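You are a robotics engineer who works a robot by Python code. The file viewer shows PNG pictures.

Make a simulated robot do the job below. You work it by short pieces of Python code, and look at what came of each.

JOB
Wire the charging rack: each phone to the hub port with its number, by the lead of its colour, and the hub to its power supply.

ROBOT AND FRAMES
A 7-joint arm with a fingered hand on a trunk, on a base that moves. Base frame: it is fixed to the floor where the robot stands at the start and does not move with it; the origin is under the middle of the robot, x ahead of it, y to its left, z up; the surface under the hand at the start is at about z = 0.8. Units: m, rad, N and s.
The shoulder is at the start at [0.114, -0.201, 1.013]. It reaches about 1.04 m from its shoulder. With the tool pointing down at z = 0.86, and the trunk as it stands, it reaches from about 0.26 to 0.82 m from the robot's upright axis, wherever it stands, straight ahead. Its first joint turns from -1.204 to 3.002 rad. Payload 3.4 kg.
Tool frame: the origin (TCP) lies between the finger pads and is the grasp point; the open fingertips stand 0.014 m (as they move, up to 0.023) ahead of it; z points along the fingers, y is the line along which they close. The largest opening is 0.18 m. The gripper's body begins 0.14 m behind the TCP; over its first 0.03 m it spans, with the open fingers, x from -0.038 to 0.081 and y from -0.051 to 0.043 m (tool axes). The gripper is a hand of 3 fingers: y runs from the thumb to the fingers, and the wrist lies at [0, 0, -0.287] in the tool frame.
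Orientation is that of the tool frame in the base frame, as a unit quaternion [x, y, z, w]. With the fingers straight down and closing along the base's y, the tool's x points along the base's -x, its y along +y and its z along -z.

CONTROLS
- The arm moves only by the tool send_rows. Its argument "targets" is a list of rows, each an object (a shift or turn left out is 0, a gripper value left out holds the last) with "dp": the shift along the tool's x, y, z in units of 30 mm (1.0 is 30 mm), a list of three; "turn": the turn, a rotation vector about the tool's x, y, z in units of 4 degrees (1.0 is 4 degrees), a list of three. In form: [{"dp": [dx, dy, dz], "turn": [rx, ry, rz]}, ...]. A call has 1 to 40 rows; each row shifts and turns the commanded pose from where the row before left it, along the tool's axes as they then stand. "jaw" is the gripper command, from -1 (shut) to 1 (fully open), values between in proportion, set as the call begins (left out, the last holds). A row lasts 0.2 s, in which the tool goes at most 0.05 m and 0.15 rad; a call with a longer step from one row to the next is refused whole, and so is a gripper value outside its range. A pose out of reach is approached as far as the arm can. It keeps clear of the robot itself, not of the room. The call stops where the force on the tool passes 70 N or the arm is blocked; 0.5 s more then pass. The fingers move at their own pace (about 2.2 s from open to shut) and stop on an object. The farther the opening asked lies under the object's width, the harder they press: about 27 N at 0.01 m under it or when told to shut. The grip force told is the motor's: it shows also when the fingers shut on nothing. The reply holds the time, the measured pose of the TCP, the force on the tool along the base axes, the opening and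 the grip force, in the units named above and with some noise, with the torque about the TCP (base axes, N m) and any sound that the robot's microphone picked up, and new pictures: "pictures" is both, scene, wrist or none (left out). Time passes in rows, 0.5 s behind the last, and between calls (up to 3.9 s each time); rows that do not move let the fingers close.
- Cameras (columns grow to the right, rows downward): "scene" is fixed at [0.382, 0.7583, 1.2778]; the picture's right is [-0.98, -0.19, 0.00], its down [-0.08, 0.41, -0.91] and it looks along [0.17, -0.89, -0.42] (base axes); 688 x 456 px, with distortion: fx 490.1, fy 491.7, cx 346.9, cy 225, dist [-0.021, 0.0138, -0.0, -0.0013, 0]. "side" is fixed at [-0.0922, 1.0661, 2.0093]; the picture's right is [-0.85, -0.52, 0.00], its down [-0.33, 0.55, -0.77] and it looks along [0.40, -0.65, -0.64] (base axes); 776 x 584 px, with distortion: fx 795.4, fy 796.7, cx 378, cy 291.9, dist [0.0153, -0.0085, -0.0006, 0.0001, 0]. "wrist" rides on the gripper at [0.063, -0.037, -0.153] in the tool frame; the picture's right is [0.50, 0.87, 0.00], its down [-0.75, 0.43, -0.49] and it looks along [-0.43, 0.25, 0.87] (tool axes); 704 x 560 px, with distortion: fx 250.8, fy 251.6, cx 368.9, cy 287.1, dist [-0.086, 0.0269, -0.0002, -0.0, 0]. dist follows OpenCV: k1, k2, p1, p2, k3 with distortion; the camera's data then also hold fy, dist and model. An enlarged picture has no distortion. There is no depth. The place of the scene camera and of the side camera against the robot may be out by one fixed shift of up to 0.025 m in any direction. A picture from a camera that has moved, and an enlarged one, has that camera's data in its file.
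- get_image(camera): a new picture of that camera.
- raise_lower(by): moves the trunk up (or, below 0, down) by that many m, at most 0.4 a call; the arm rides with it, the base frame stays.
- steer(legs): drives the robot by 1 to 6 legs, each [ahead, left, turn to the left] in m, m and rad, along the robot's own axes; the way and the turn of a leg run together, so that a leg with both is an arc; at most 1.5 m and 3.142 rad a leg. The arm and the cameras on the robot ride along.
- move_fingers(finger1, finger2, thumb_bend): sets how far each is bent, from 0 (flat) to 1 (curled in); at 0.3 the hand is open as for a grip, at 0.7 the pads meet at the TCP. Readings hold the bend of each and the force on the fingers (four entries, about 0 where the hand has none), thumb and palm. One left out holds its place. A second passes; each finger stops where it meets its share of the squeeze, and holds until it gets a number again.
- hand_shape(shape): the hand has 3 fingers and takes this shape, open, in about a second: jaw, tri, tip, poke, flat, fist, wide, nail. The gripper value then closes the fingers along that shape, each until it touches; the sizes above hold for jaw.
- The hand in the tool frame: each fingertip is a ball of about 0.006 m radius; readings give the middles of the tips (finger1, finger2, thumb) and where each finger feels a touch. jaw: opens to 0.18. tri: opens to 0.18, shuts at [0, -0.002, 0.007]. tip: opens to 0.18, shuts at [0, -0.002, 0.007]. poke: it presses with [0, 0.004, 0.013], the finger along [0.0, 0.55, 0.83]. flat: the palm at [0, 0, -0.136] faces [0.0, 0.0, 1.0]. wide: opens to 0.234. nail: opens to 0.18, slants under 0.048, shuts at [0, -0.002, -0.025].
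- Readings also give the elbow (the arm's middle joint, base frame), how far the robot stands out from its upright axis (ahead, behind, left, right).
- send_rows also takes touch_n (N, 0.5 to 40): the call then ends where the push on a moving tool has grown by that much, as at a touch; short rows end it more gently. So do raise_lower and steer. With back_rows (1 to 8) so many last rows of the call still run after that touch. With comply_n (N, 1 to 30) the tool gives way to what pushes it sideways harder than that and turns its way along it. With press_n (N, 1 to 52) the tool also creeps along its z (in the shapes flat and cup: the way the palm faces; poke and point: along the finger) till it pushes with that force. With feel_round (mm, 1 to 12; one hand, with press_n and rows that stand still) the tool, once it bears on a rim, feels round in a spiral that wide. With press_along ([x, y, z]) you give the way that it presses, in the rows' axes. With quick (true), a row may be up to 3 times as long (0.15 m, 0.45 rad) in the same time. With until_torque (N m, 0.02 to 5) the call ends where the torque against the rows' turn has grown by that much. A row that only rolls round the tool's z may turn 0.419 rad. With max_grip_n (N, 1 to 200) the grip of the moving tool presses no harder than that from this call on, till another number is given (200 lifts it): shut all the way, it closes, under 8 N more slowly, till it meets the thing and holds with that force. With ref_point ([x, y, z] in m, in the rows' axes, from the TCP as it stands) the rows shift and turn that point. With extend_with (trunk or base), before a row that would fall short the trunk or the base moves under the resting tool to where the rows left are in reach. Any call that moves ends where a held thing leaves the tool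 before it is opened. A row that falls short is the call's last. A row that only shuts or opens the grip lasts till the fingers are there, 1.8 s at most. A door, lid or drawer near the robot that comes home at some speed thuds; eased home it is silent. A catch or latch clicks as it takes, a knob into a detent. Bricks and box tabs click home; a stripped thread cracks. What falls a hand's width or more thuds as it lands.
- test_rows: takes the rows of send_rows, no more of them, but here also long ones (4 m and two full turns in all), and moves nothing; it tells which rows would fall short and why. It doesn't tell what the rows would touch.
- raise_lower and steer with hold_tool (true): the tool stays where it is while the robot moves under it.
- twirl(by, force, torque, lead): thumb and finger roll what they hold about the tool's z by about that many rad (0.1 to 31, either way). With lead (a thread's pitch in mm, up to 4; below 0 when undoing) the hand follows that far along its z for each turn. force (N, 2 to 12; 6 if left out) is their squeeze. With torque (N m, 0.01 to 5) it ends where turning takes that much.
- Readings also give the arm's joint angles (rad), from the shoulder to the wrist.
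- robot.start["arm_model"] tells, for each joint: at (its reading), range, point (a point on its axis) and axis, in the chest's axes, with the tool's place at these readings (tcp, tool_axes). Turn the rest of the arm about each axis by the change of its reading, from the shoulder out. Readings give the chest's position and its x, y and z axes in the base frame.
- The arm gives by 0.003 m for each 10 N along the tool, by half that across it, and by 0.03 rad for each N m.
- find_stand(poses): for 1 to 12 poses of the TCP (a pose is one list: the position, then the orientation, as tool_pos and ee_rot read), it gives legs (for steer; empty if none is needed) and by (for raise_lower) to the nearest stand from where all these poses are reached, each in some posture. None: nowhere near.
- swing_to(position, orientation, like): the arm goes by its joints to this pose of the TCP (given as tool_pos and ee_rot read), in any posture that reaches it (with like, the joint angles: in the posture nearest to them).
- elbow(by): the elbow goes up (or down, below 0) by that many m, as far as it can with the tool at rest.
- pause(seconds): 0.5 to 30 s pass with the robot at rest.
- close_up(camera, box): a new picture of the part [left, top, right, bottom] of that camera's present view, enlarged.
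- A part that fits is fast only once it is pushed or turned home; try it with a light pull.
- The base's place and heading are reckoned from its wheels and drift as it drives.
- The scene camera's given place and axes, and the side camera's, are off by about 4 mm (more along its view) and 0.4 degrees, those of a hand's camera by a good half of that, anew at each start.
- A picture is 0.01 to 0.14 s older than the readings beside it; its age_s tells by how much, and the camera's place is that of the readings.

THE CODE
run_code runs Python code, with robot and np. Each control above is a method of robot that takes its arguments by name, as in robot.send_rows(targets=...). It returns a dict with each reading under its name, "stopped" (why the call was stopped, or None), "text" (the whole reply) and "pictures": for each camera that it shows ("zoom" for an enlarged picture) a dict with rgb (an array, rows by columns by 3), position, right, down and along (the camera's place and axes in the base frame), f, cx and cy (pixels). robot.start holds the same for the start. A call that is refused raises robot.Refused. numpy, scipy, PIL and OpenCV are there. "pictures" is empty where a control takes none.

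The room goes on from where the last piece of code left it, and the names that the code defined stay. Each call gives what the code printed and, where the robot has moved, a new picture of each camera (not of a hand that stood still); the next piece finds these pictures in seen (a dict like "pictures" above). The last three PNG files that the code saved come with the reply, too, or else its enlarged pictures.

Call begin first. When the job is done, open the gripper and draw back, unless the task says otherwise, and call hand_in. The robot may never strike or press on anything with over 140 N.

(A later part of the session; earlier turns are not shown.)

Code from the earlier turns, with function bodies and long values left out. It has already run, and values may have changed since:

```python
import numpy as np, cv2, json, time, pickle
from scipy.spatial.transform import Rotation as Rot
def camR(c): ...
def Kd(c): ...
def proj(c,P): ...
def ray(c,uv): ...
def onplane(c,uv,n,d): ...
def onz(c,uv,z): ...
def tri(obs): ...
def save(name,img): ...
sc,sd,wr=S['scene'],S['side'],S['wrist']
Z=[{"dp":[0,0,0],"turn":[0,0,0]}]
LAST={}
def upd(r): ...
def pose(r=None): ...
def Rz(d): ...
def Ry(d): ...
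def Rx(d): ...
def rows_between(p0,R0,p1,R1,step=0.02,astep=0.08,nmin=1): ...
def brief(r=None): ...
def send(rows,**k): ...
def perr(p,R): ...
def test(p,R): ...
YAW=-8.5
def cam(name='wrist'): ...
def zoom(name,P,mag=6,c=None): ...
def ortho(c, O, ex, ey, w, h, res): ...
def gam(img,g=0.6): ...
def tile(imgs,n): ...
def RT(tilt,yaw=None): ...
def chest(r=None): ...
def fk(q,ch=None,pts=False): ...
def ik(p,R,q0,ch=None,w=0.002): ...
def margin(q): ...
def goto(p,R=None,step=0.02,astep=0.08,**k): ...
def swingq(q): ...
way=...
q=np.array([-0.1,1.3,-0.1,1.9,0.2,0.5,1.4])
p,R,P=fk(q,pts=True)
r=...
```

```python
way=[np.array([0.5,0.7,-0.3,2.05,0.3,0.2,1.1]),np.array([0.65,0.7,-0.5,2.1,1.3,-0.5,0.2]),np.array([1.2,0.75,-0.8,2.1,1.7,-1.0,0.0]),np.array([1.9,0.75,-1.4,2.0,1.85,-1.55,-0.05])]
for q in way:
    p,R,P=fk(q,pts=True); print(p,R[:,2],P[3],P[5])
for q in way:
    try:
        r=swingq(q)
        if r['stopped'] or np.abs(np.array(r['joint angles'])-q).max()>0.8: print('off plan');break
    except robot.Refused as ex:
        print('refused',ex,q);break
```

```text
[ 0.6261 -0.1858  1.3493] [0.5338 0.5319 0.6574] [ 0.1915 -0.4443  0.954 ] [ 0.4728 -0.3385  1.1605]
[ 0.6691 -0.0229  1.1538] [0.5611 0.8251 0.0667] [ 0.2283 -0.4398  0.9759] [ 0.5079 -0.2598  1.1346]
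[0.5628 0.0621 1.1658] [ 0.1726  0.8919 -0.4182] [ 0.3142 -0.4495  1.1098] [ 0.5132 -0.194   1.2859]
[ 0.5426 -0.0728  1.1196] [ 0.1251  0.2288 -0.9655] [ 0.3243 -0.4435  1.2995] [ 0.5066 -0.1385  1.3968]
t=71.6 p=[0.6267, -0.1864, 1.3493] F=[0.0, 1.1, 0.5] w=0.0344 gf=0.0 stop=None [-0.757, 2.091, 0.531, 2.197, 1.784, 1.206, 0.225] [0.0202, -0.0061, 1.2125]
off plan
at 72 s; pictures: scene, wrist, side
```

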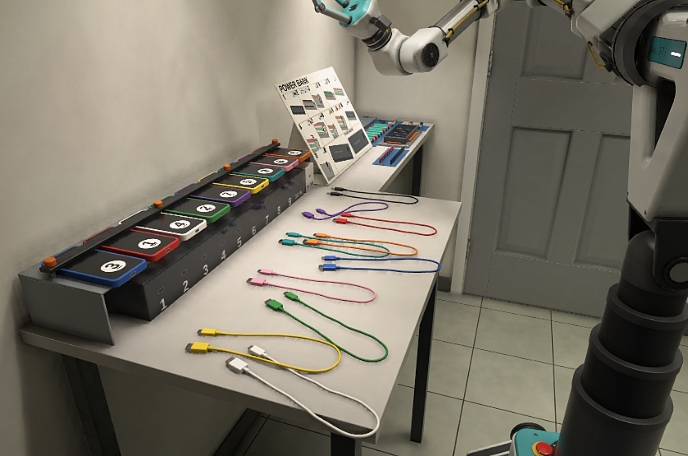

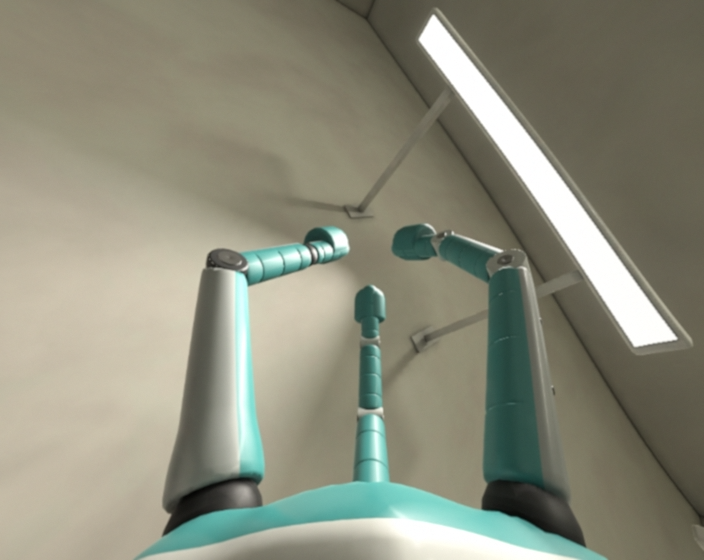

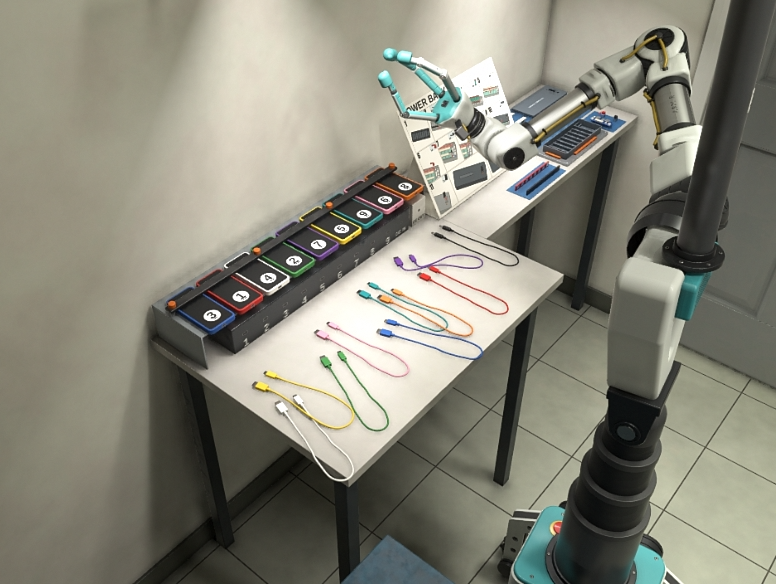

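```python
way=[np.array([-0.1,1.3,-0.1,1.9,0.2,0.5,1.4]),np.array([0.8,1.25,-0.85,1.9,0.7,0.25,0.9]),np.array([1.3,1.1,-1.25,1.9,1.3,-0.45,0.3]),np.array([1.6,0.95,-1.35,1.95,1.7,-1.0,0.0]),np.array([1.9,0.75,-1.4,2.0,1.85,-1.55,-0.05])]
for a,b in zip(way[:-1],way[1:]):
  for s in (0.5,1):
    q=a+(b-a)*s
    p,R,P=fk(q,pts=True); print(np.round(q,2),'tcp',p,'z',R[:,2],'elbow',P[3],'wrist',P[5])
```

```text
[ 0.35  1.27 -0.48  1.9   0.45  0.38  1.15] tcp [ 0.6659 -0.2945  1.1704] z [0.7359 0.6474 0.1982] elbow [ 0.0999 -0.5667  1.0981] wrist [ 0.4545 -0.4804  1.1134]
[ 0.8   1.25 -0.85  1.9   0.7   0.25  0.9 ] tcp [ 0.7092 -0.2616  1.2089] z [0.7444 0.636  0.2033] elbow [ 0.1492 -0.5605  1.1189] wrist [ 0.4954 -0.4443  1.1504]
[ 1.05  1.18 -1.05  1.9   1.   -0.1   0.6 ] tcp [ 0.7595 -0.2351  1.1516] z [ 0.8091  0.5861 -0.043 ] elbow [ 0.1906 -0.5473  1.1292] wrist [ 0.5272 -0.4034  1.1639]
[ 1.3   1.1  -1.25  1.9   1.3  -0.45  0.3 ] tcp [ 0.7558 -0.1821  1.0824] z [ 0.7092  0.6042 -0.3631] elbow [ 0.2303 -0.5322  1.1555] wrist [ 0.5521 -0.3556  1.1867]
[ 1.45  1.02 -1.3   1.92  1.5  -0.73  0.15] tcp [ 0.7153 -0.1241  1.0731] z [ 0.5432  0.6358 -0.5484] elbow [ 0.2602 -0.516   1.1794] wrist [ 0.5593 -0.3067  1.2306]
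[ 1.6   0.95 -1.35  1.95  1.7  -1.    0.  ] tcp [ 0.6484 -0.0801  1.0689] z [ 0.3215  0.6137 -0.7211] elbow [ 0.2854 -0.498   1.2111] wrist [ 0.556  -0.2563  1.2759]
[ 1.75  0.85 -1.38  1.98  1.78 -1.27 -0.02] tcp [ 0.595  -0.0624  1.0898] z [ 0.1929  0.4654 -0.8638] elbow [ 0.3108 -0.4716  1.2511] wrist [ 0.5396 -0.196   1.3378]
[ 1.9   0.75 -1.4   2.    1.85 -1.55 -0.05] tcp [ 0.5443 -0.0719  1.1172] z [ 0.1228  0.2282 -0.9658] elbow [ 0.3265 -0.4425  1.2978] wrist [ 0.509  -0.1374  1.3945]
at 72 s; pictures: none, as the robot has not moved
```

```python
way=[np.array([-0.1,1.3,-0.1,1.9,0.2,0.5,1.4]),np.array([0.8,1.25,-0.95,1.95,0.7,0.2,0.9]),np.array([1.3,1.1,-1.25,2.0,1.3,-0.45,0.3]),np.array([1.6,0.95,-1.35,2.0,1.7,-1.0,0.0]),np.array([1.9,0.75,-1.4,2.0,1.85,-1.55,-0.05])]
for q in way:
    try:
        r=swingq(q)
        if r['stopped'] or np.abs(np.array(r['joint angles'])-q).max()>0.8: print('off plan');break
    except robot.Refused as ex:
        print('refused',ex,q);break
```

```text
t=74.3 p=[0.6145, -0.3119, 1.1253] F=[0.3, 0.2, -0.3] w=0.0344 gf=0.1 stop=None [-0.117, 1.306, -0.099, 1.92, 0.239, 0.49, 1.356] [0.0191, -0.007, 1.2164]
t=76.9 p=[0.6968, -0.2277, 1.1483] F=[0.2, 0.1, -0.5] w=0.0344 gf=0.0 stop=None [0.766, 1.248, -0.899, 1.967, 0.668, 0.182, 0.929] [0.0203, -0.0068, 1.2125]
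t=78.7 p=[0.7208, -0.1318, 1.0913] F=[-0.1, -0.1, 0.0] w=0.0344 gf=0.0 stop=None [1.264, 1.098, -1.204, 2.014, 1.278, -0.469, 0.312] [0.0207, -0.0048, 1.2127]
t=80.3 p=[0.629, -0.0624, 1.069] F=[0.8, 0.1, -0.1] w=0.0344 gf=0.0 stop=None [1.573, 0.948, -1.314, 2.016, 1.676, -1.016, 0.026] [0.0213, -0.0056, 1.2129]
t=82.4 p=[0.5472, -0.0709, 1.1173] F=[-1.0, 0.5, 0.4] w=0.0344 gf=0.1 stop=None [1.843, 0.742, -1.346, 2.012, 1.819, -1.581, -0.028] [0.0193, -0.0045, 1.2197]
at 82 s; pictures: scene, wrist, side
```

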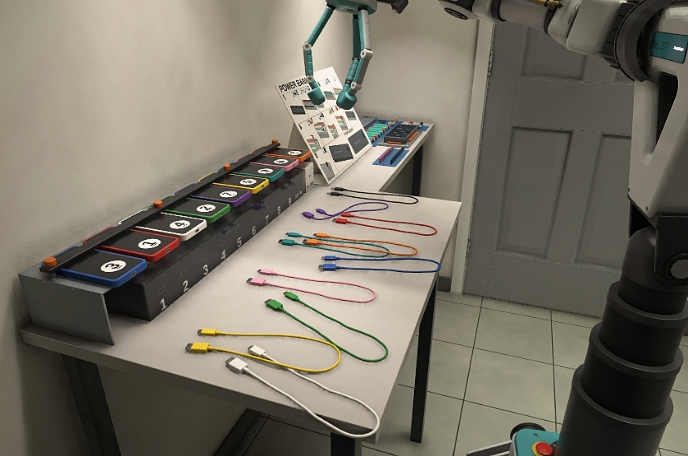

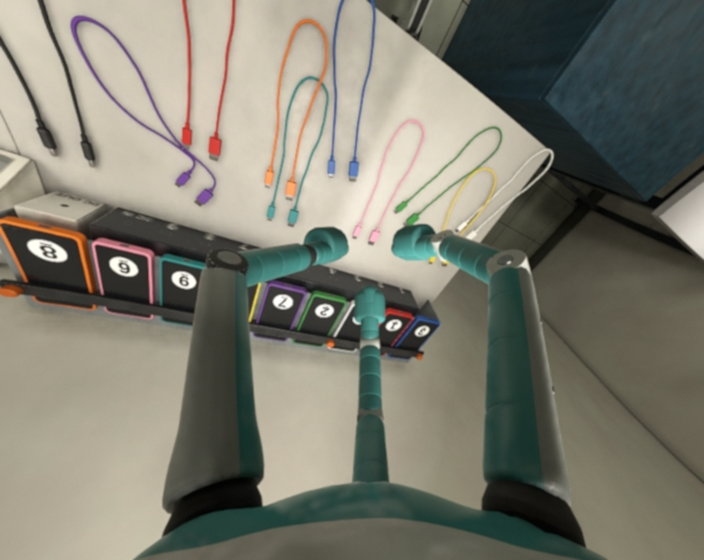

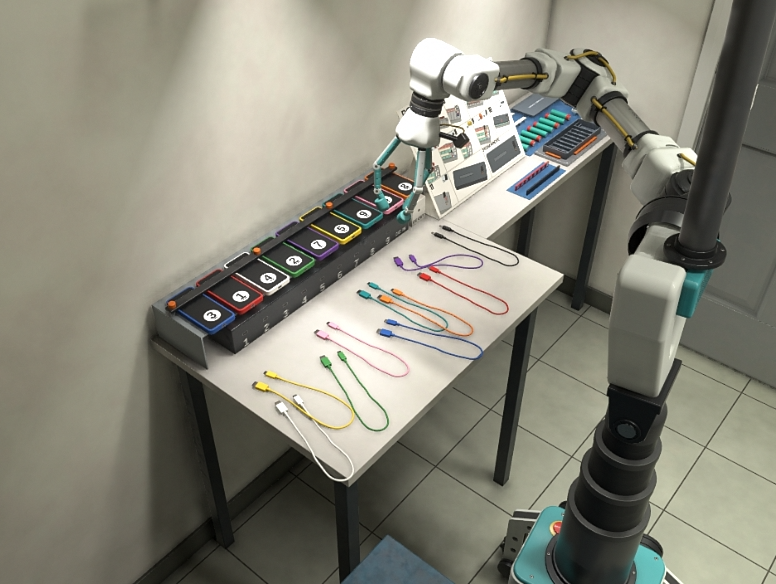

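```python
cp,cR=chest()
qn=np.array([1.6,0.6,-1.4,1.6,1.7,-1.3,0.0])
P=[([0.77,0.2,0.894],25,-8.5),([0.77,0.2,0.894],0,-8.5),([0.68,-0.43,0.894],25,-8.5),([0.68,-0.43,0.836],0,-8.5),([0.63,0.27,0.80],0,-40),([0.63,0.27,0.80],25,-40),([0.68,0.25,0.80],0,-8.5),([0.5,-0.1,0.8],25,-8.5),([0.45,-0.1,0.8],0,-8.5)]
for dx,dy,th in [(0.08,0,0),(0.12,0.02,0),(0.12,0.0,10),(0.12,0.0,20)]:
    ch=(np.array([dx,dy,0])+Rz(th)@cp,Rz(th)@cR)
    print(dx,dy,th)
    for p,t,y in P:
        q,e=ik(np.array(p),RT(t,y)@Rz(30),qn,ch)
        print('   ',p,t,y,np.round(q,2),round(e,4),round(margin(q),2))
```

```text
0.08 0 0
    [0.77, 0.2, 0.894] 25 -8.5 [ 1.53 -0.15 -1.71  1.21  1.08 -1.42  0.54] 0.0 0.25
    [0.77, 0.2, 0.894] 0 -8.5 [ 1.57 -0.4  -1.6   0.49  1.55 -1.5  -0.01] 0.0113 0.0
    [0.68, -0.43, 0.894] 25 -8.5 [ 1.08  1.32 -1.19  2.04  1.05 -1.21 -0.13] 0.0 0.48
    [0.68, -0.43, 0.836] 0 -8.5 [ 1.42  1.06 -1.54  1.58  1.47 -1.43 -0.37] 0.0 0.58
    [0.63, 0.27, 0.8] 0 -40 [ 1.4  -0.31 -1.66  1.04  1.39 -1.45  1.02] 0.0 0.09
    [0.63, 0.27, 0.8] 25 -40 [ 1.28 -0.4  -1.72  1.12  0.95 -1.68  1.21] 0.0131 0.0
    [0.68, 0.25, 0.8] 0 -8.5 [ 1.4  -0.35 -1.63  0.81  1.4  -1.44  0.28] 0.0001 0.05
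    [0.5, -0.1, 0.8] 25 -8.5 [ 1.09  0.77 -1.78  2.5   0.47 -1.7   0.85] 0.0 0.01
    [0.45, -0.1, 0.8] 0 -8.5 [ 1.36  0.81 -1.77  2.45  1.15 -1.47  0.77] 0.0 0.07
0.12 0.02 0
    [0.77, 0.2, 0.894] 25 -8.5 [ 1.57 -0.05 -1.76  1.45  1.11 -1.44  0.69] 0.0 0.35
    [0.77, 0.2, 0.894] 0 -8.5 [ 1.58 -0.19 -1.62  0.92  1.57 -1.51  0.22] 0.0 0.21
    [0.68, -0.43, 0.894] 25 -8.5 [ 0.89  1.44 -1.04  2.13  1.05 -1.17 -0.14] 0.0 0.39
    [0.68, -0.43, 0.836] 0 -8.5 [ 1.37  1.18 -1.49  1.71  1.45 -1.43 -0.36] 0.0 0.58
    [0.63, 0.27, 0.8] 0 -40 [ 1.42 -0.19 -1.7   1.32  1.4  -1.44  1.18] 0.0 0.21
    [0.63, 0.27, 0.8] 25 -40 [ 1.38 -0.38 -1.84  1.28  1.11 -1.67  1.38] 0.0 0.02
    [0.68, 0.25, 0.8] 0 -8.5 [ 1.42 -0.19 -1.67  1.17  1.41 -1.44  0.49] 0.0 0.21
    [0.5, -0.1, 0.8] 25 -8.5 [-0.17 -0.09 -0.56  2.44 -0.48 -1.89 -0.65] 0.0 0.07
    [0.45, -0.1, 0.8] 0 -8.5 [ 0.55  0.71 -0.99  2.51  0.92 -2.01  0.52] 0.0095 0.0
0.12 0.0 10
    [0.77, 0.2, 0.894] 25 -8.5 [ 1.61  0.11 -1.79  1.55  1.13 -1.45  0.79] 0.0 0.52
    [0.77, 0.2, 0.894] 0 -8.5 [ 1.61  0.03 -1.66  1.11  1.6  -1.49  0.36] 0.0 0.43
    [0.68, -0.43, 0.894] 25 -8.5 [ 0.47  1.78 -0.83  2.24  1.04 -0.9   0.07] 0.0 0.27
    [0.68, -0.43, 0.836] 0 -8.5 [ 1.13  1.42 -1.27  1.85  1.45 -1.41 -0.29] 0.0 0.6
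    [0.63, 0.27, 0.8] 0 -40 [ 1.45 -0.03 -1.71  1.41  1.42 -1.41  1.28] 0.0 0.37
    [0.63, 0.27, 0.8] 25 -40 [ 1.45 -0.24 -1.87  1.35  1.2  -1.64  1.48] 0.0 0.16
    [0.68, 0.25, 0.8] 0 -8.5 [ 1.44 -0.01 -1.68  1.29  1.43 -1.42  0.6 ] 0.0 0.39
    [0.5, -0.1, 0.8] 25 -8.5 [-0.24 -0.11 -0.49  2.49 -0.54 -1.88 -0.59] 0.0 0.02
    [0.45, -0.1, 0.8] 0 -8.5 [ 0.44  0.76 -0.87  2.51  0.93 -2.01  0.6 ] 0.0304 0.0
0.12 0.0 20
    [0.77, 0.2, 0.894] 25 -8.5 [ 1.63  0.34 -1.82  1.7   1.13 -1.47  0.89] 0.0 0.54
    [0.77, 0.2, 0.894] 0 -8.5 [ 1.63  0.3  -1.69  1.33  1.61 -1.46  0.48] 0.0 0.54
    [0.68, -0.43, 0.894] 25 -8.5 [ 0.77  2.02 -1.28  2.3   1.   -0.74  0.14] 0.0 0.21
    [0.68, -0.43, 0.836] 0 -8.5 [ 0.29  1.77 -0.67  1.93  1.61 -1.11 -0.29] 0.0 0.58
    [0.63, 0.27, 0.8] 0 -40 [ 1.47  0.2  -1.72  1.57  1.42 -1.39  1.39] 0.0 0.6
    [0.63, 0.27, 0.8] 25 -40 [ 1.53 -0.05 -1.92  1.5   1.29 -1.6   1.61] 0.0 0.35
    [0.68, 0.25, 0.8] 0 -8.5 [ 1.46  0.23 -1.7   1.47  1.43 -1.4   0.71] 0.0 0.61
    [0.5, -0.1, 0.8] 25 -8.5 [-0.33 -0.4  -0.25  2.51 -0.69 -1.72 -0.81] 0.0111 0.0
    [0.45, -0.1, 0.8] 0 -8.5 [ 0.22  0.82 -0.62  2.51  0.93 -2.01  0.59] 0.0547 0.0
at 82 s; pictures: none, as the robot has not moved
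```

```python
goto([0.52,-0.08,1.08],RT(0)); 
r=upd(robot.steer(legs=[[0.08,0.015,0.06]])); print(r['text'])
goto([0.56,0.15,1.05],RT(0,0)); print(brief(),LAST['joint angles'])
send(Z*3,jaw=-0.8)
```

```text
t: 86.4
tool_pos: [0.6001, -0.0305, 1.0809]
ee_rot: [0.042, 0.999, -0.001, 0.0]
force: [0.5, 0.1, -0.3]
moment: [-0.03, -0.01, -0.01]
grip_width: 0.0344
grasp_force: 0.1
shape: jaw
bend: [0.62, 0.62, 0.63]
finger forces: [0.0, 0.0, 0.0, 0.0, 0.1, 0.1]
fingertips: [[0.021, 0.012, 0.0072], [-0.0211, 0.0116, 0.0083], [-0.0004, -0.0234, 0.0082]]
joint angles: [1.855, 0.634, -1.426, 1.984, 1.855, -1.752, -0.038]
elbow: [0.4562, -0.3625, 1.2989]
trunk travel left (down, up): [-0.325, 0.217]
robot x, y, heading: [0.0781, 0.0169, 0.06]
stands out: [0.587, 0.269, 0.262, 0.474]
chest position: [0.0976, 0.0178, 1.2173]
chest axes: [[0.9966, 0.0606, -0.0553], [-0.0607, 0.9982, 0.0001], [0.0552, 0.0033, 0.9985]]
t=88.9 p=[0.559, 0.15, 1.0498] F=[-0.2, -0.3, 0.1] w=0.0344 gf=0.1 stop=None [1.796, 0.223, -1.463, 1.838, 1.78, -1.672, 0.127]
at 90 s; pictures: scene, wrist, side
```

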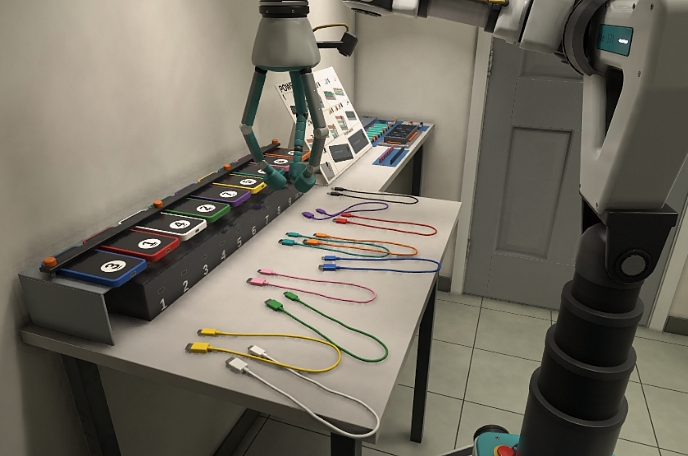

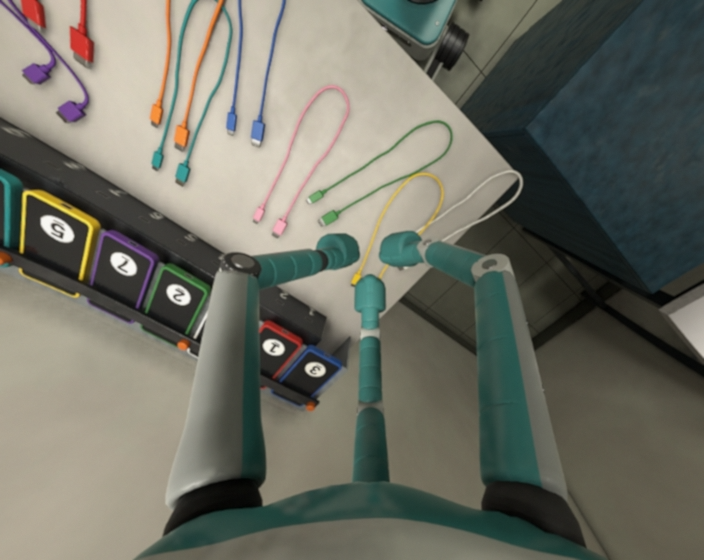

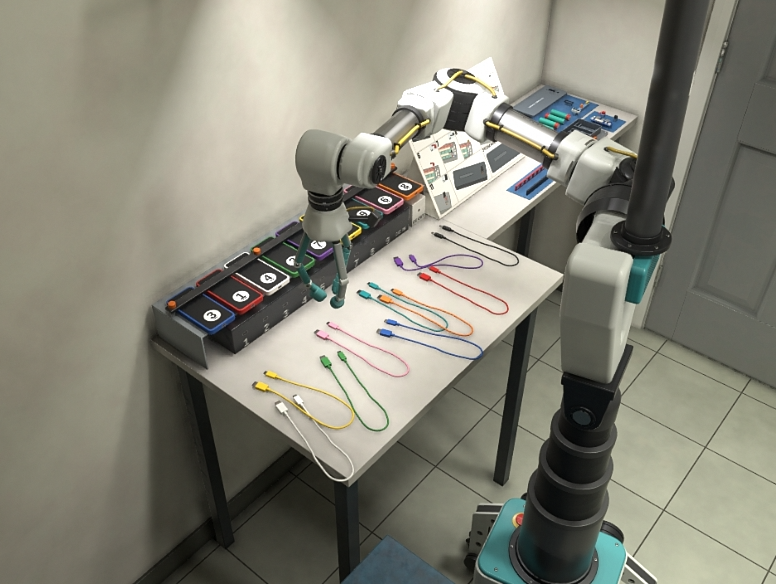

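```python
pH=np.array([0.55,0.1,1.1]); d=pH-sc['position']; d/=np.linalg.norm(d)
zt=np.array([0,0,-1.]); zt=zt-d*(zt@d); zt/=np.linalg.norm(zt)
Rv=np.c_[d,np.cross(zt,d),zt]@Rz(-240)
print(test(pH,Rv))
goto(pH,Rv); print(brief(),LAST['joint angles'])
ims=[]
for b in [0.66,0.0,0.15,0.45,0.75,0.85,1.0]:
    r=upd(robot.move_fingers(finger1=0.4,finger2=b,thumb_bend=0.4)); r=upd(robot.pause(seconds=1.5))
    print(b,r['bend'],r['fingertips'],r['finger forces'],r['grip_width'],r['grasp_force'])
    z=zoom('scene',pH+[0.02,0,0.05],2.6); ims.append(z['rgb'])
save('a.png',tile(ims[:4],2)); save('b.png',tile(ims[4:],2))
```

```text
every row is in reach
fingertips at the last pose, as now bent (base frame): [[0.539, 0.113, 1.096], [0.564, 0.106, 1.093], [0.545, 0.087, 1.089]]
t=91.6 p=[0.5479, 0.0986, 1.1001] F=[0.4, -0.3, 0.3] w=0.0186 gf=0.0 stop=None [1.799, 0.497, -1.306, 2.002, 1.908, -1.571, 0.325]
0.66 [0.4, 0.66, 0.4] [[0.0636, 0.0362, 0.0074], [-0.0133, 0.008, 0.0067], [-0.0006, -0.0739, 0.0081]] [0.1, 0.0, 0.0, 0.1, 0.0, 0.0] 0.1132 0.0
0.0 [0.4, 0.0, 0.4] [[0.0636, 0.0362, 0.0074], [-0.1201, 0.0687, -0.0159], [-0.0006, -0.0739, 0.0081]] [0.0, 0.0, 0.0, 0.1, 0.1, 0.0] 0.1132 0.0
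0.15 [0.4, 0.15, 0.4] [[0.0636, 0.0362, 0.0074], [-0.1024, 0.058, -0.0029], [-0.0006, -0.0739, 0.0081]] [0.0, 0.0, 0.0, 0.0, 0.0, 0.0] 0.1132 0.1
0.45 [0.4, 0.45, 0.4] [[0.0636, 0.0362, 0.0074], [-0.0548, 0.0311, 0.008], [-0.0006, -0.0739, 0.0081]] [0.0, 0.0, 0.1, 0.0, 0.0, 0.0] 0.1132 0.0
0.75 [0.4, 0.75, 0.4] [[0.0636, 0.0362, 0.0074], [0.0068, -0.0041, -0.0016], [-0.0006, -0.0739, 0.0081]] [0.1, 0.1, 0.0, 0.1, 0.0, 0.1] 0.1132 0.0
0.85 [0.4, 0.85, 0.4] [[0.0636, 0.0362, 0.0074], [0.0268, -0.0146, -0.0261], [-0.0006, -0.0739, 0.0081]] [0.0, 0.0, 0.1, 0.0, 0.0, 0.1] 0.1132 0.1
1.0 [0.4, 1.0, 0.4] [[0.0636, 0.0362, 0.0074], [0.0376, -0.0221, -0.0701], [-0.0006, -0.0739, 0.0081]] [0.0, 0.0, 0.0, 0.0, 0.0, 0.0] 0.1132 0.1
at 111 s; pictures: scene, wrist, side, a.png, b.png
```

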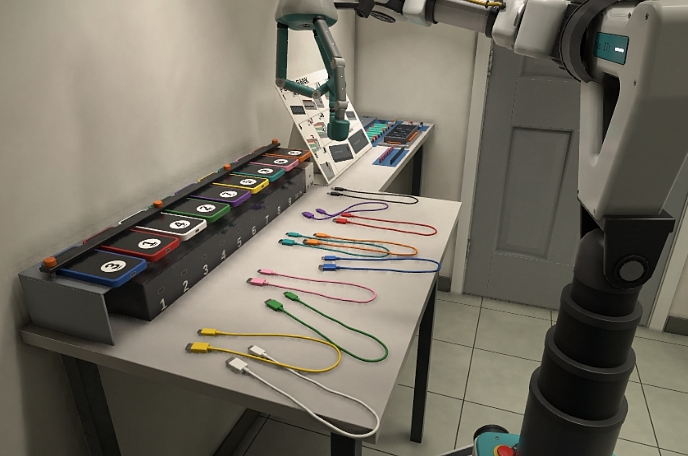

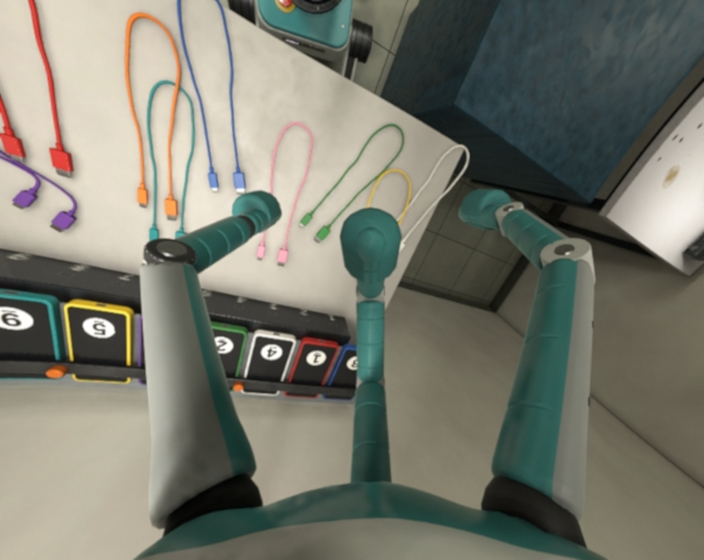

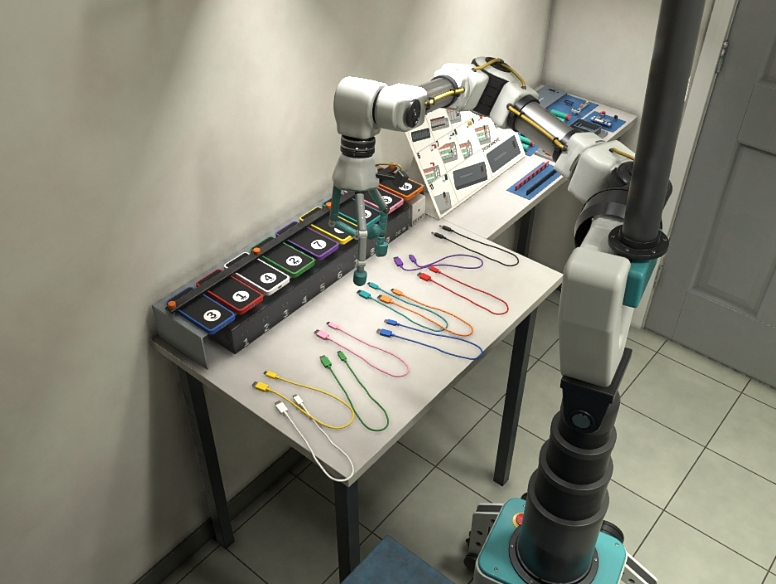

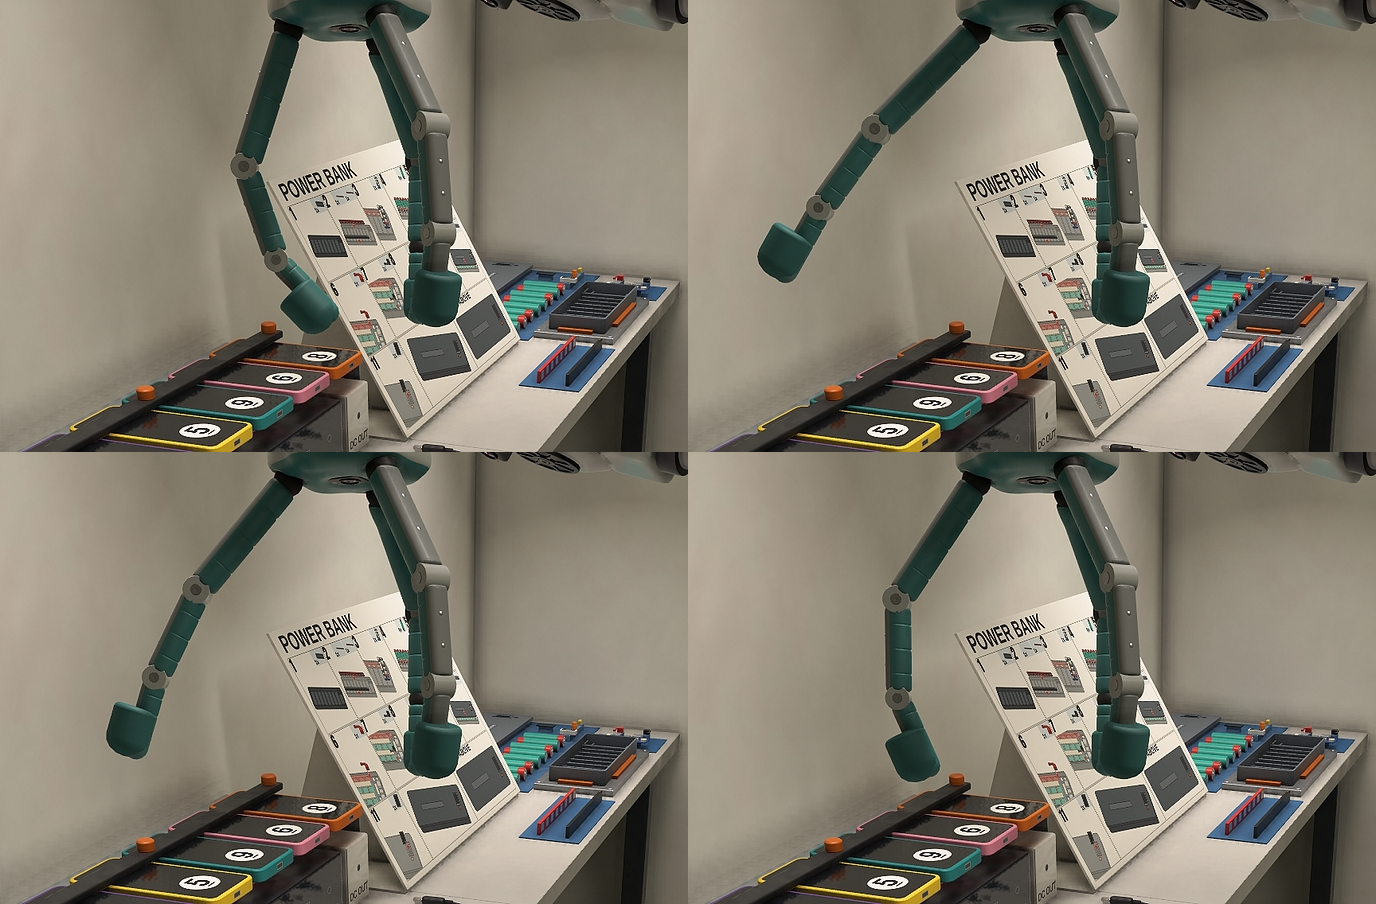

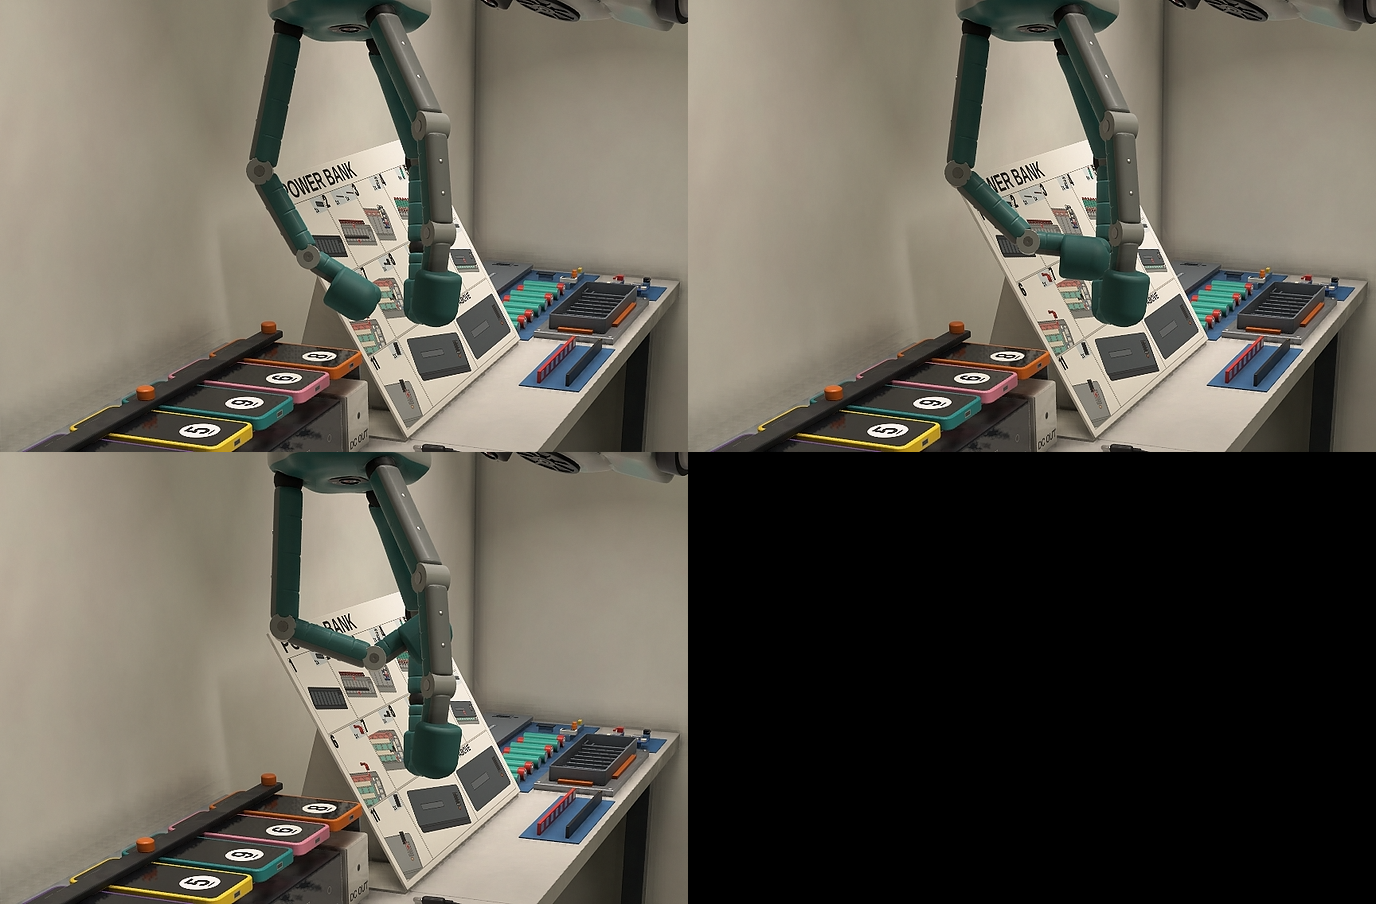

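```python
r=upd(robot.move_fingers(finger2=0.66)); upd(robot.pause(seconds=1.5))
r=upd(robot.move_fingers(finger1=0.66,thumb_bend=0.66)); r=upd(robot.pause(seconds=1.5))
p,R=pose()
ims=[]
ims.append(zoom('scene',p+[0.0,0,0.0],6)['rgb'])
z=zoom('wrist',p,4); im=z['rgb'].copy()
for t in r['fingertips']:
    P=p+R@np.array(t); uv=proj(z,P)[0]; dist=(P-z['position'])@z['along']
    cv2.circle(im,tuple(np.round(uv).astype(int)),int(0.006*z['f']/dist),(255,0,0),1)
ims.append(im)
# tool z toward the scene camera
R2=Rot.from_rotvec(np.cross(zt,-d)*np.radians(60)).as_matrix()@Rv
print(test(pH+[0,0.05,0],R2))
goto(pH+[0,0.05,0],R2); print(brief(),LAST['joint angles'])
p,R=pose()
ims.append(zoom('scene',p+[0.0,0,0.0],6)['rgb'])
R2=Rot.from_rotvec(np.cross(zt,-d)*np.radians(90)).as_matrix()@Rv
goto(pH+[0,0.1,0],R2); print(brief(),LAST['joint angles'])
p,R=pose()
ims.append(zoom('scene',p+[0.0,0,0.0],6)['rgb'])
save('a.png',gam(tile(ims,2),0.75))
```

```text
every row is in reach
fingertips at the last pose, as now bent (base frame): [[0.542, 0.16, 1.111], [0.565, 0.161, 1.097], [0.544, 0.154, 1.085]]
t=119.8 p=[0.5521, 0.1514, 1.0997] F=[-0.1, 0.1, -0.7] w=0.0116 gf=0.1 stop=None [1.145, 0.759, -0.969, 2.025, 2.185, -0.894, -0.264]
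t=121.9 p=[0.5507, 0.1999, 1.0999] F=[0.6, 0.8, 0.2] w=0.0116 gf=0.1 stop=None [0.764, 0.518, -0.737, 1.85, 2.447, -0.859, -0.721]
at 122 s; pictures: scene, wrist, side, a.png
```

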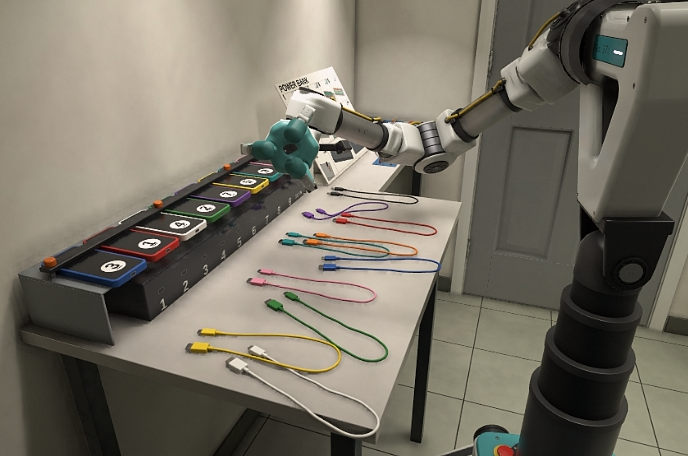

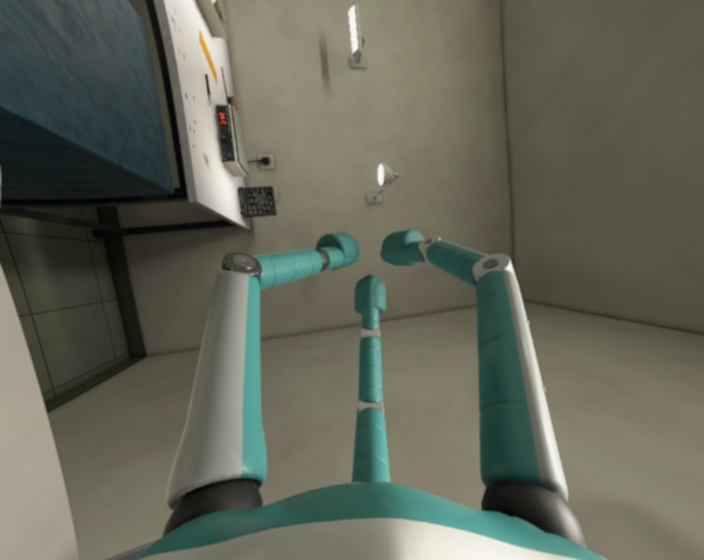

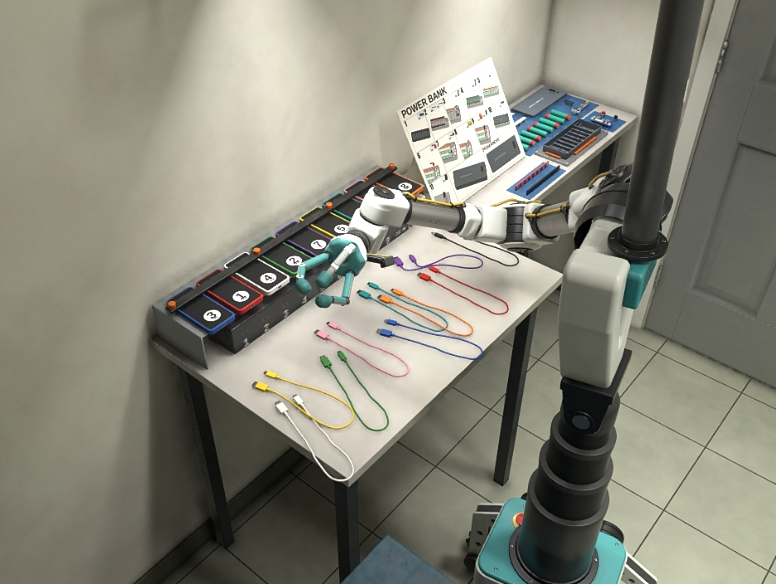

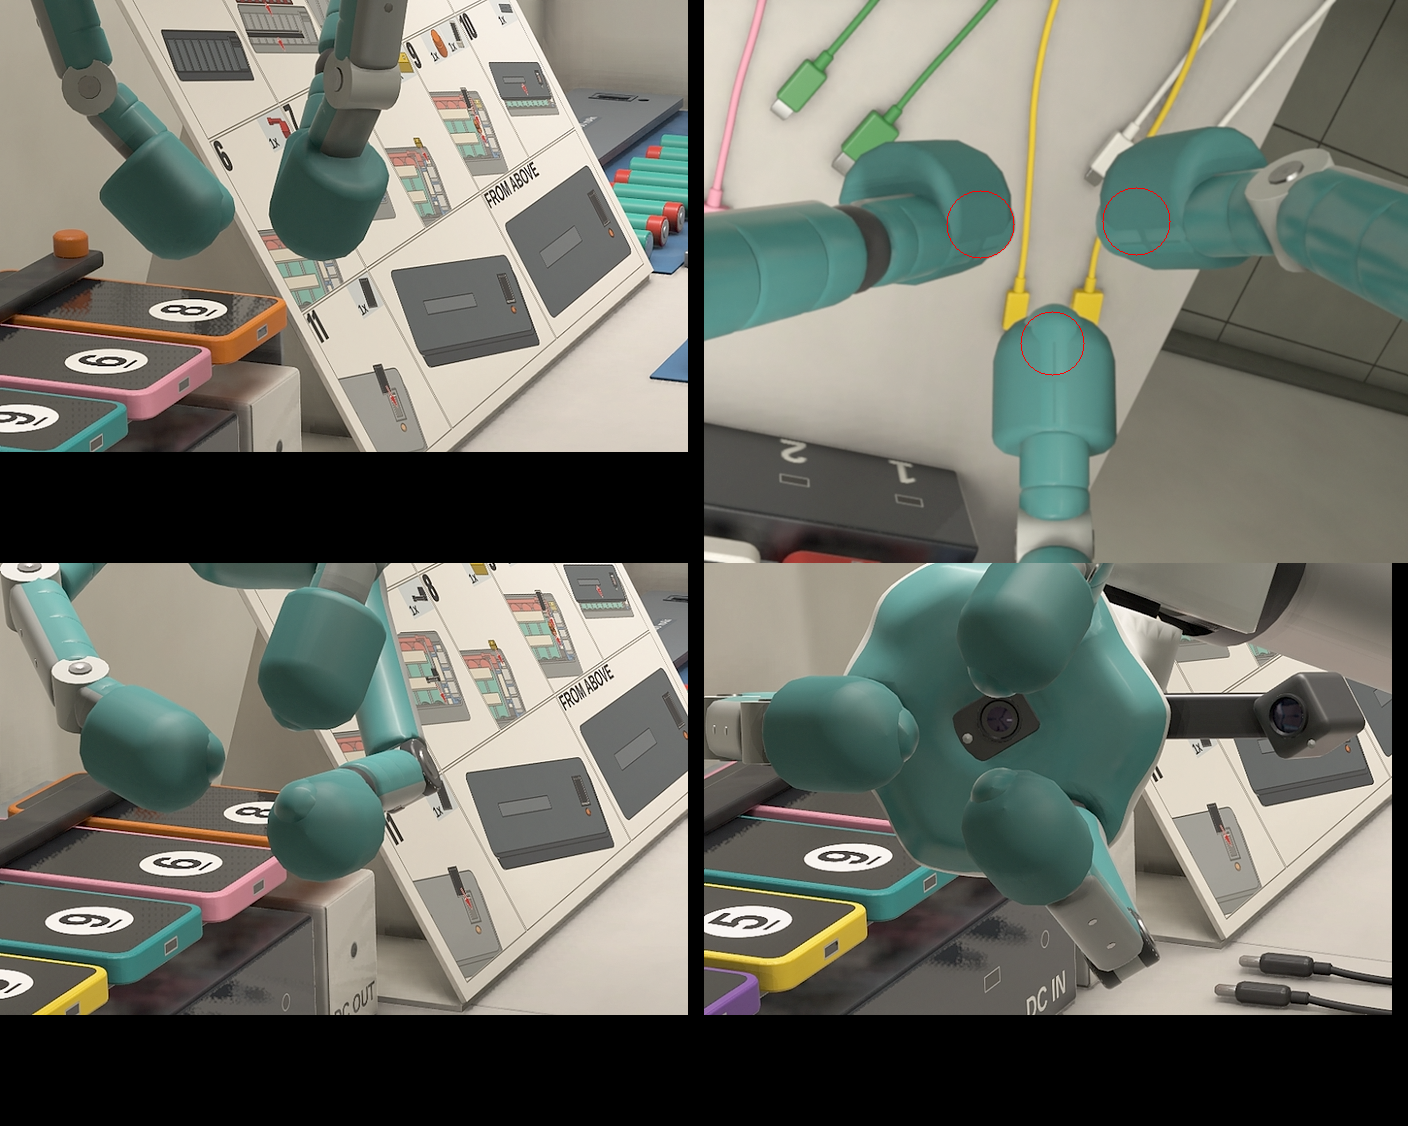

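```python
goto([0.56,0.1,1.08],RT(10)@Rz(30)); 
upd(robot.hand_shape(shape='jaw'))
goto([0.60,-0.1,1.0],RT(0)@Rz(30)); print(brief(),LAST['joint angles']); upd(robot.pause(seconds=0.6))
EU=Rz(YAW)@[1,0,0]; EV=Rz(YAW)@[0,1,0]; EZ=np.array([0,0,1.])
z=zoom('wrist',[0.6,-0.13,0.8],2)
save('a.png',ortho(z,[0.58,-0.12,0.80],-EV,EU,0.5,0.4,0.0005))
```

```text
t=130.9 p=[0.598, -0.1014, 0.9994] F=[-0.8, -0.5, 0.0] w=0.1788 gf=0.0 stop=None [1.777, 0.819, -1.573, 2.11, 1.719, -1.613, 0.457]
at 132 s; pictures: scene, wrist, side, a.png
```

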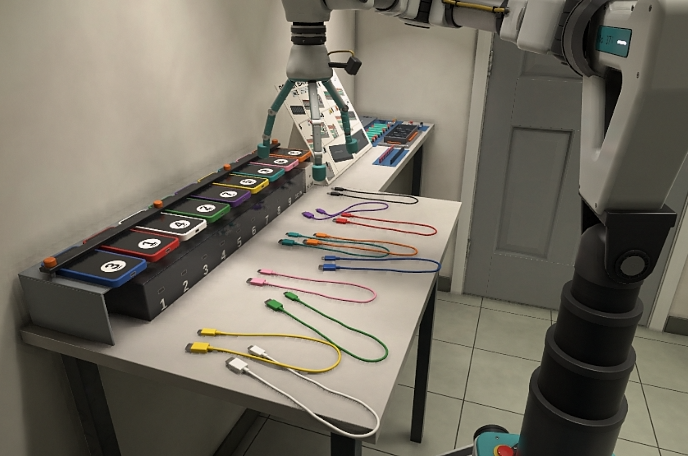

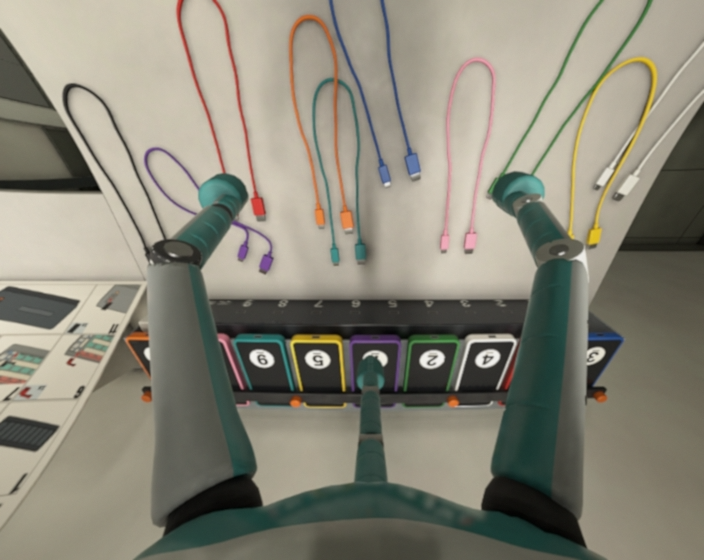

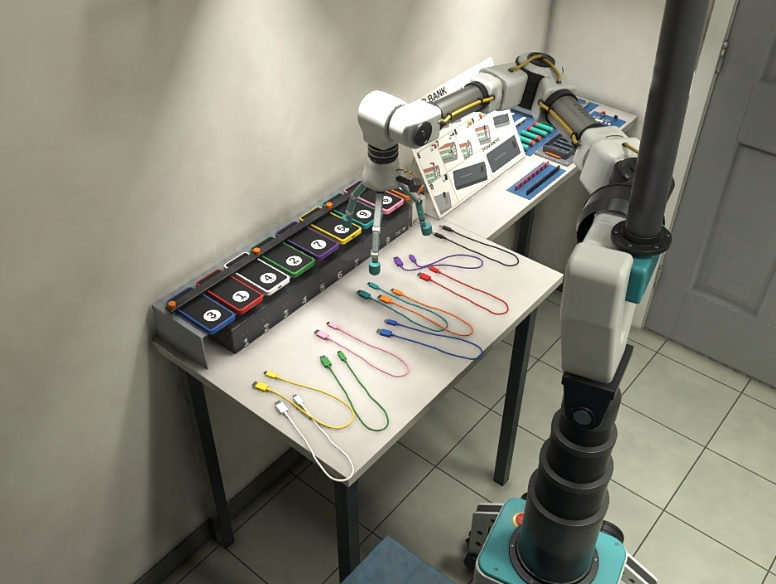

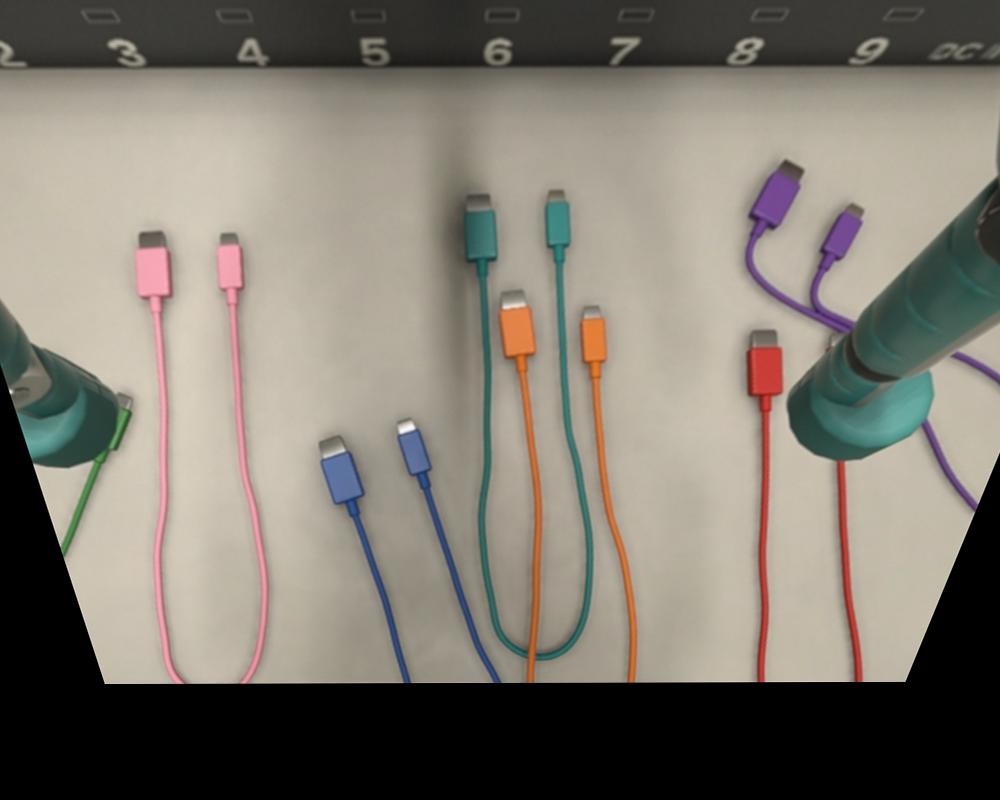

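```python
patch=np.array([0.58,-0.12,0])+0.0725*EV+0.06*EU
Rg=RT(0)@Rz(30)
def touch(dirv,dist,n=2.0,step=0.002):
    p0,R0=pose()
    return send(rows_between(p0,R0,p0+np.array(dirv)*dist,R0,step),touch_n=n)
send(Z*2,jaw=-0.8)
goto(patch+[0,0,0.9],Rg); goto(patch+[0,0,0.83],Rg,step=0.01); upd(robot.pause(seconds=0.5)); print(brief())
r=touch([0,0,-1],0.035,2.0,0.001); print(r['text'])
r=upd(robot.pause(seconds=0.5)); print(brief())
p,R=pose()
ims=[zoom('scene',p,6)['rgb'],zoom('side',p,6)['rgb']]
save('a.png',gam(tile(ims,2),0.8))
```

```text
t=139.2 p=[0.651, -0.0579, 0.8282] F=[0.0, -0.14, 0.1] w=0.0177 gf=0.0 stop=None
t: 142.8
tool_pos: [0.6484, -0.0574, 0.8144]
ee_rot: [0.329, 0.944, 0.0, -0.001]
force: [-0.3, -0.3, 0.5]
moment: [0.01, -0.02, 0.02]
grip_width: 0.0189
grasp_force: 0.0
shape: jaw
bend: [0.66, 0.66, 0.66]
finger forces: [0.0, 0.5, 0.0, 0.1, 0.1, 0.1]
fingertips: [[0.0129, 0.0077, 0.0069], [-0.0125, 0.0069, 0.0069], [0.0002, -0.0152, 0.0069]]
touch: [-, [-0.0133, 0.0076, 0.0151], -]
joint angles: [1.492, 0.644, -1.716, 1.874, 1.398, -1.393, 0.415]
elbow: [0.4612, -0.3666, 1.1725]
joints allow a turn about the tool's z of: [2.618, -3.316]
trunk travel left (down, up): [-0.327, 0.215]
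robot x, y, heading: [0.0781, 0.0168, 0.06]
stands out: [0.631, 0.269, 0.262, 0.481]
chest position: [0.0976, 0.0146, 1.2205]
chest axes: [[0.9967, 0.0608, -0.054], [-0.0607, 0.9982, 0.0036], [0.0541, -0.0003, 0.9985]]
stopped in row 16: the force on the tool changed by as much as was asked; the commanded pose now lies on the row's line, as far along as the tool got
t=143.3 p=[0.6488, -0.0586, 0.8141] F=[-0.26, -0.2, 1.04] w=0.0184 gf=0.1 stop=None
at 143 s; pictures: scene, wrist, side, a.png
```

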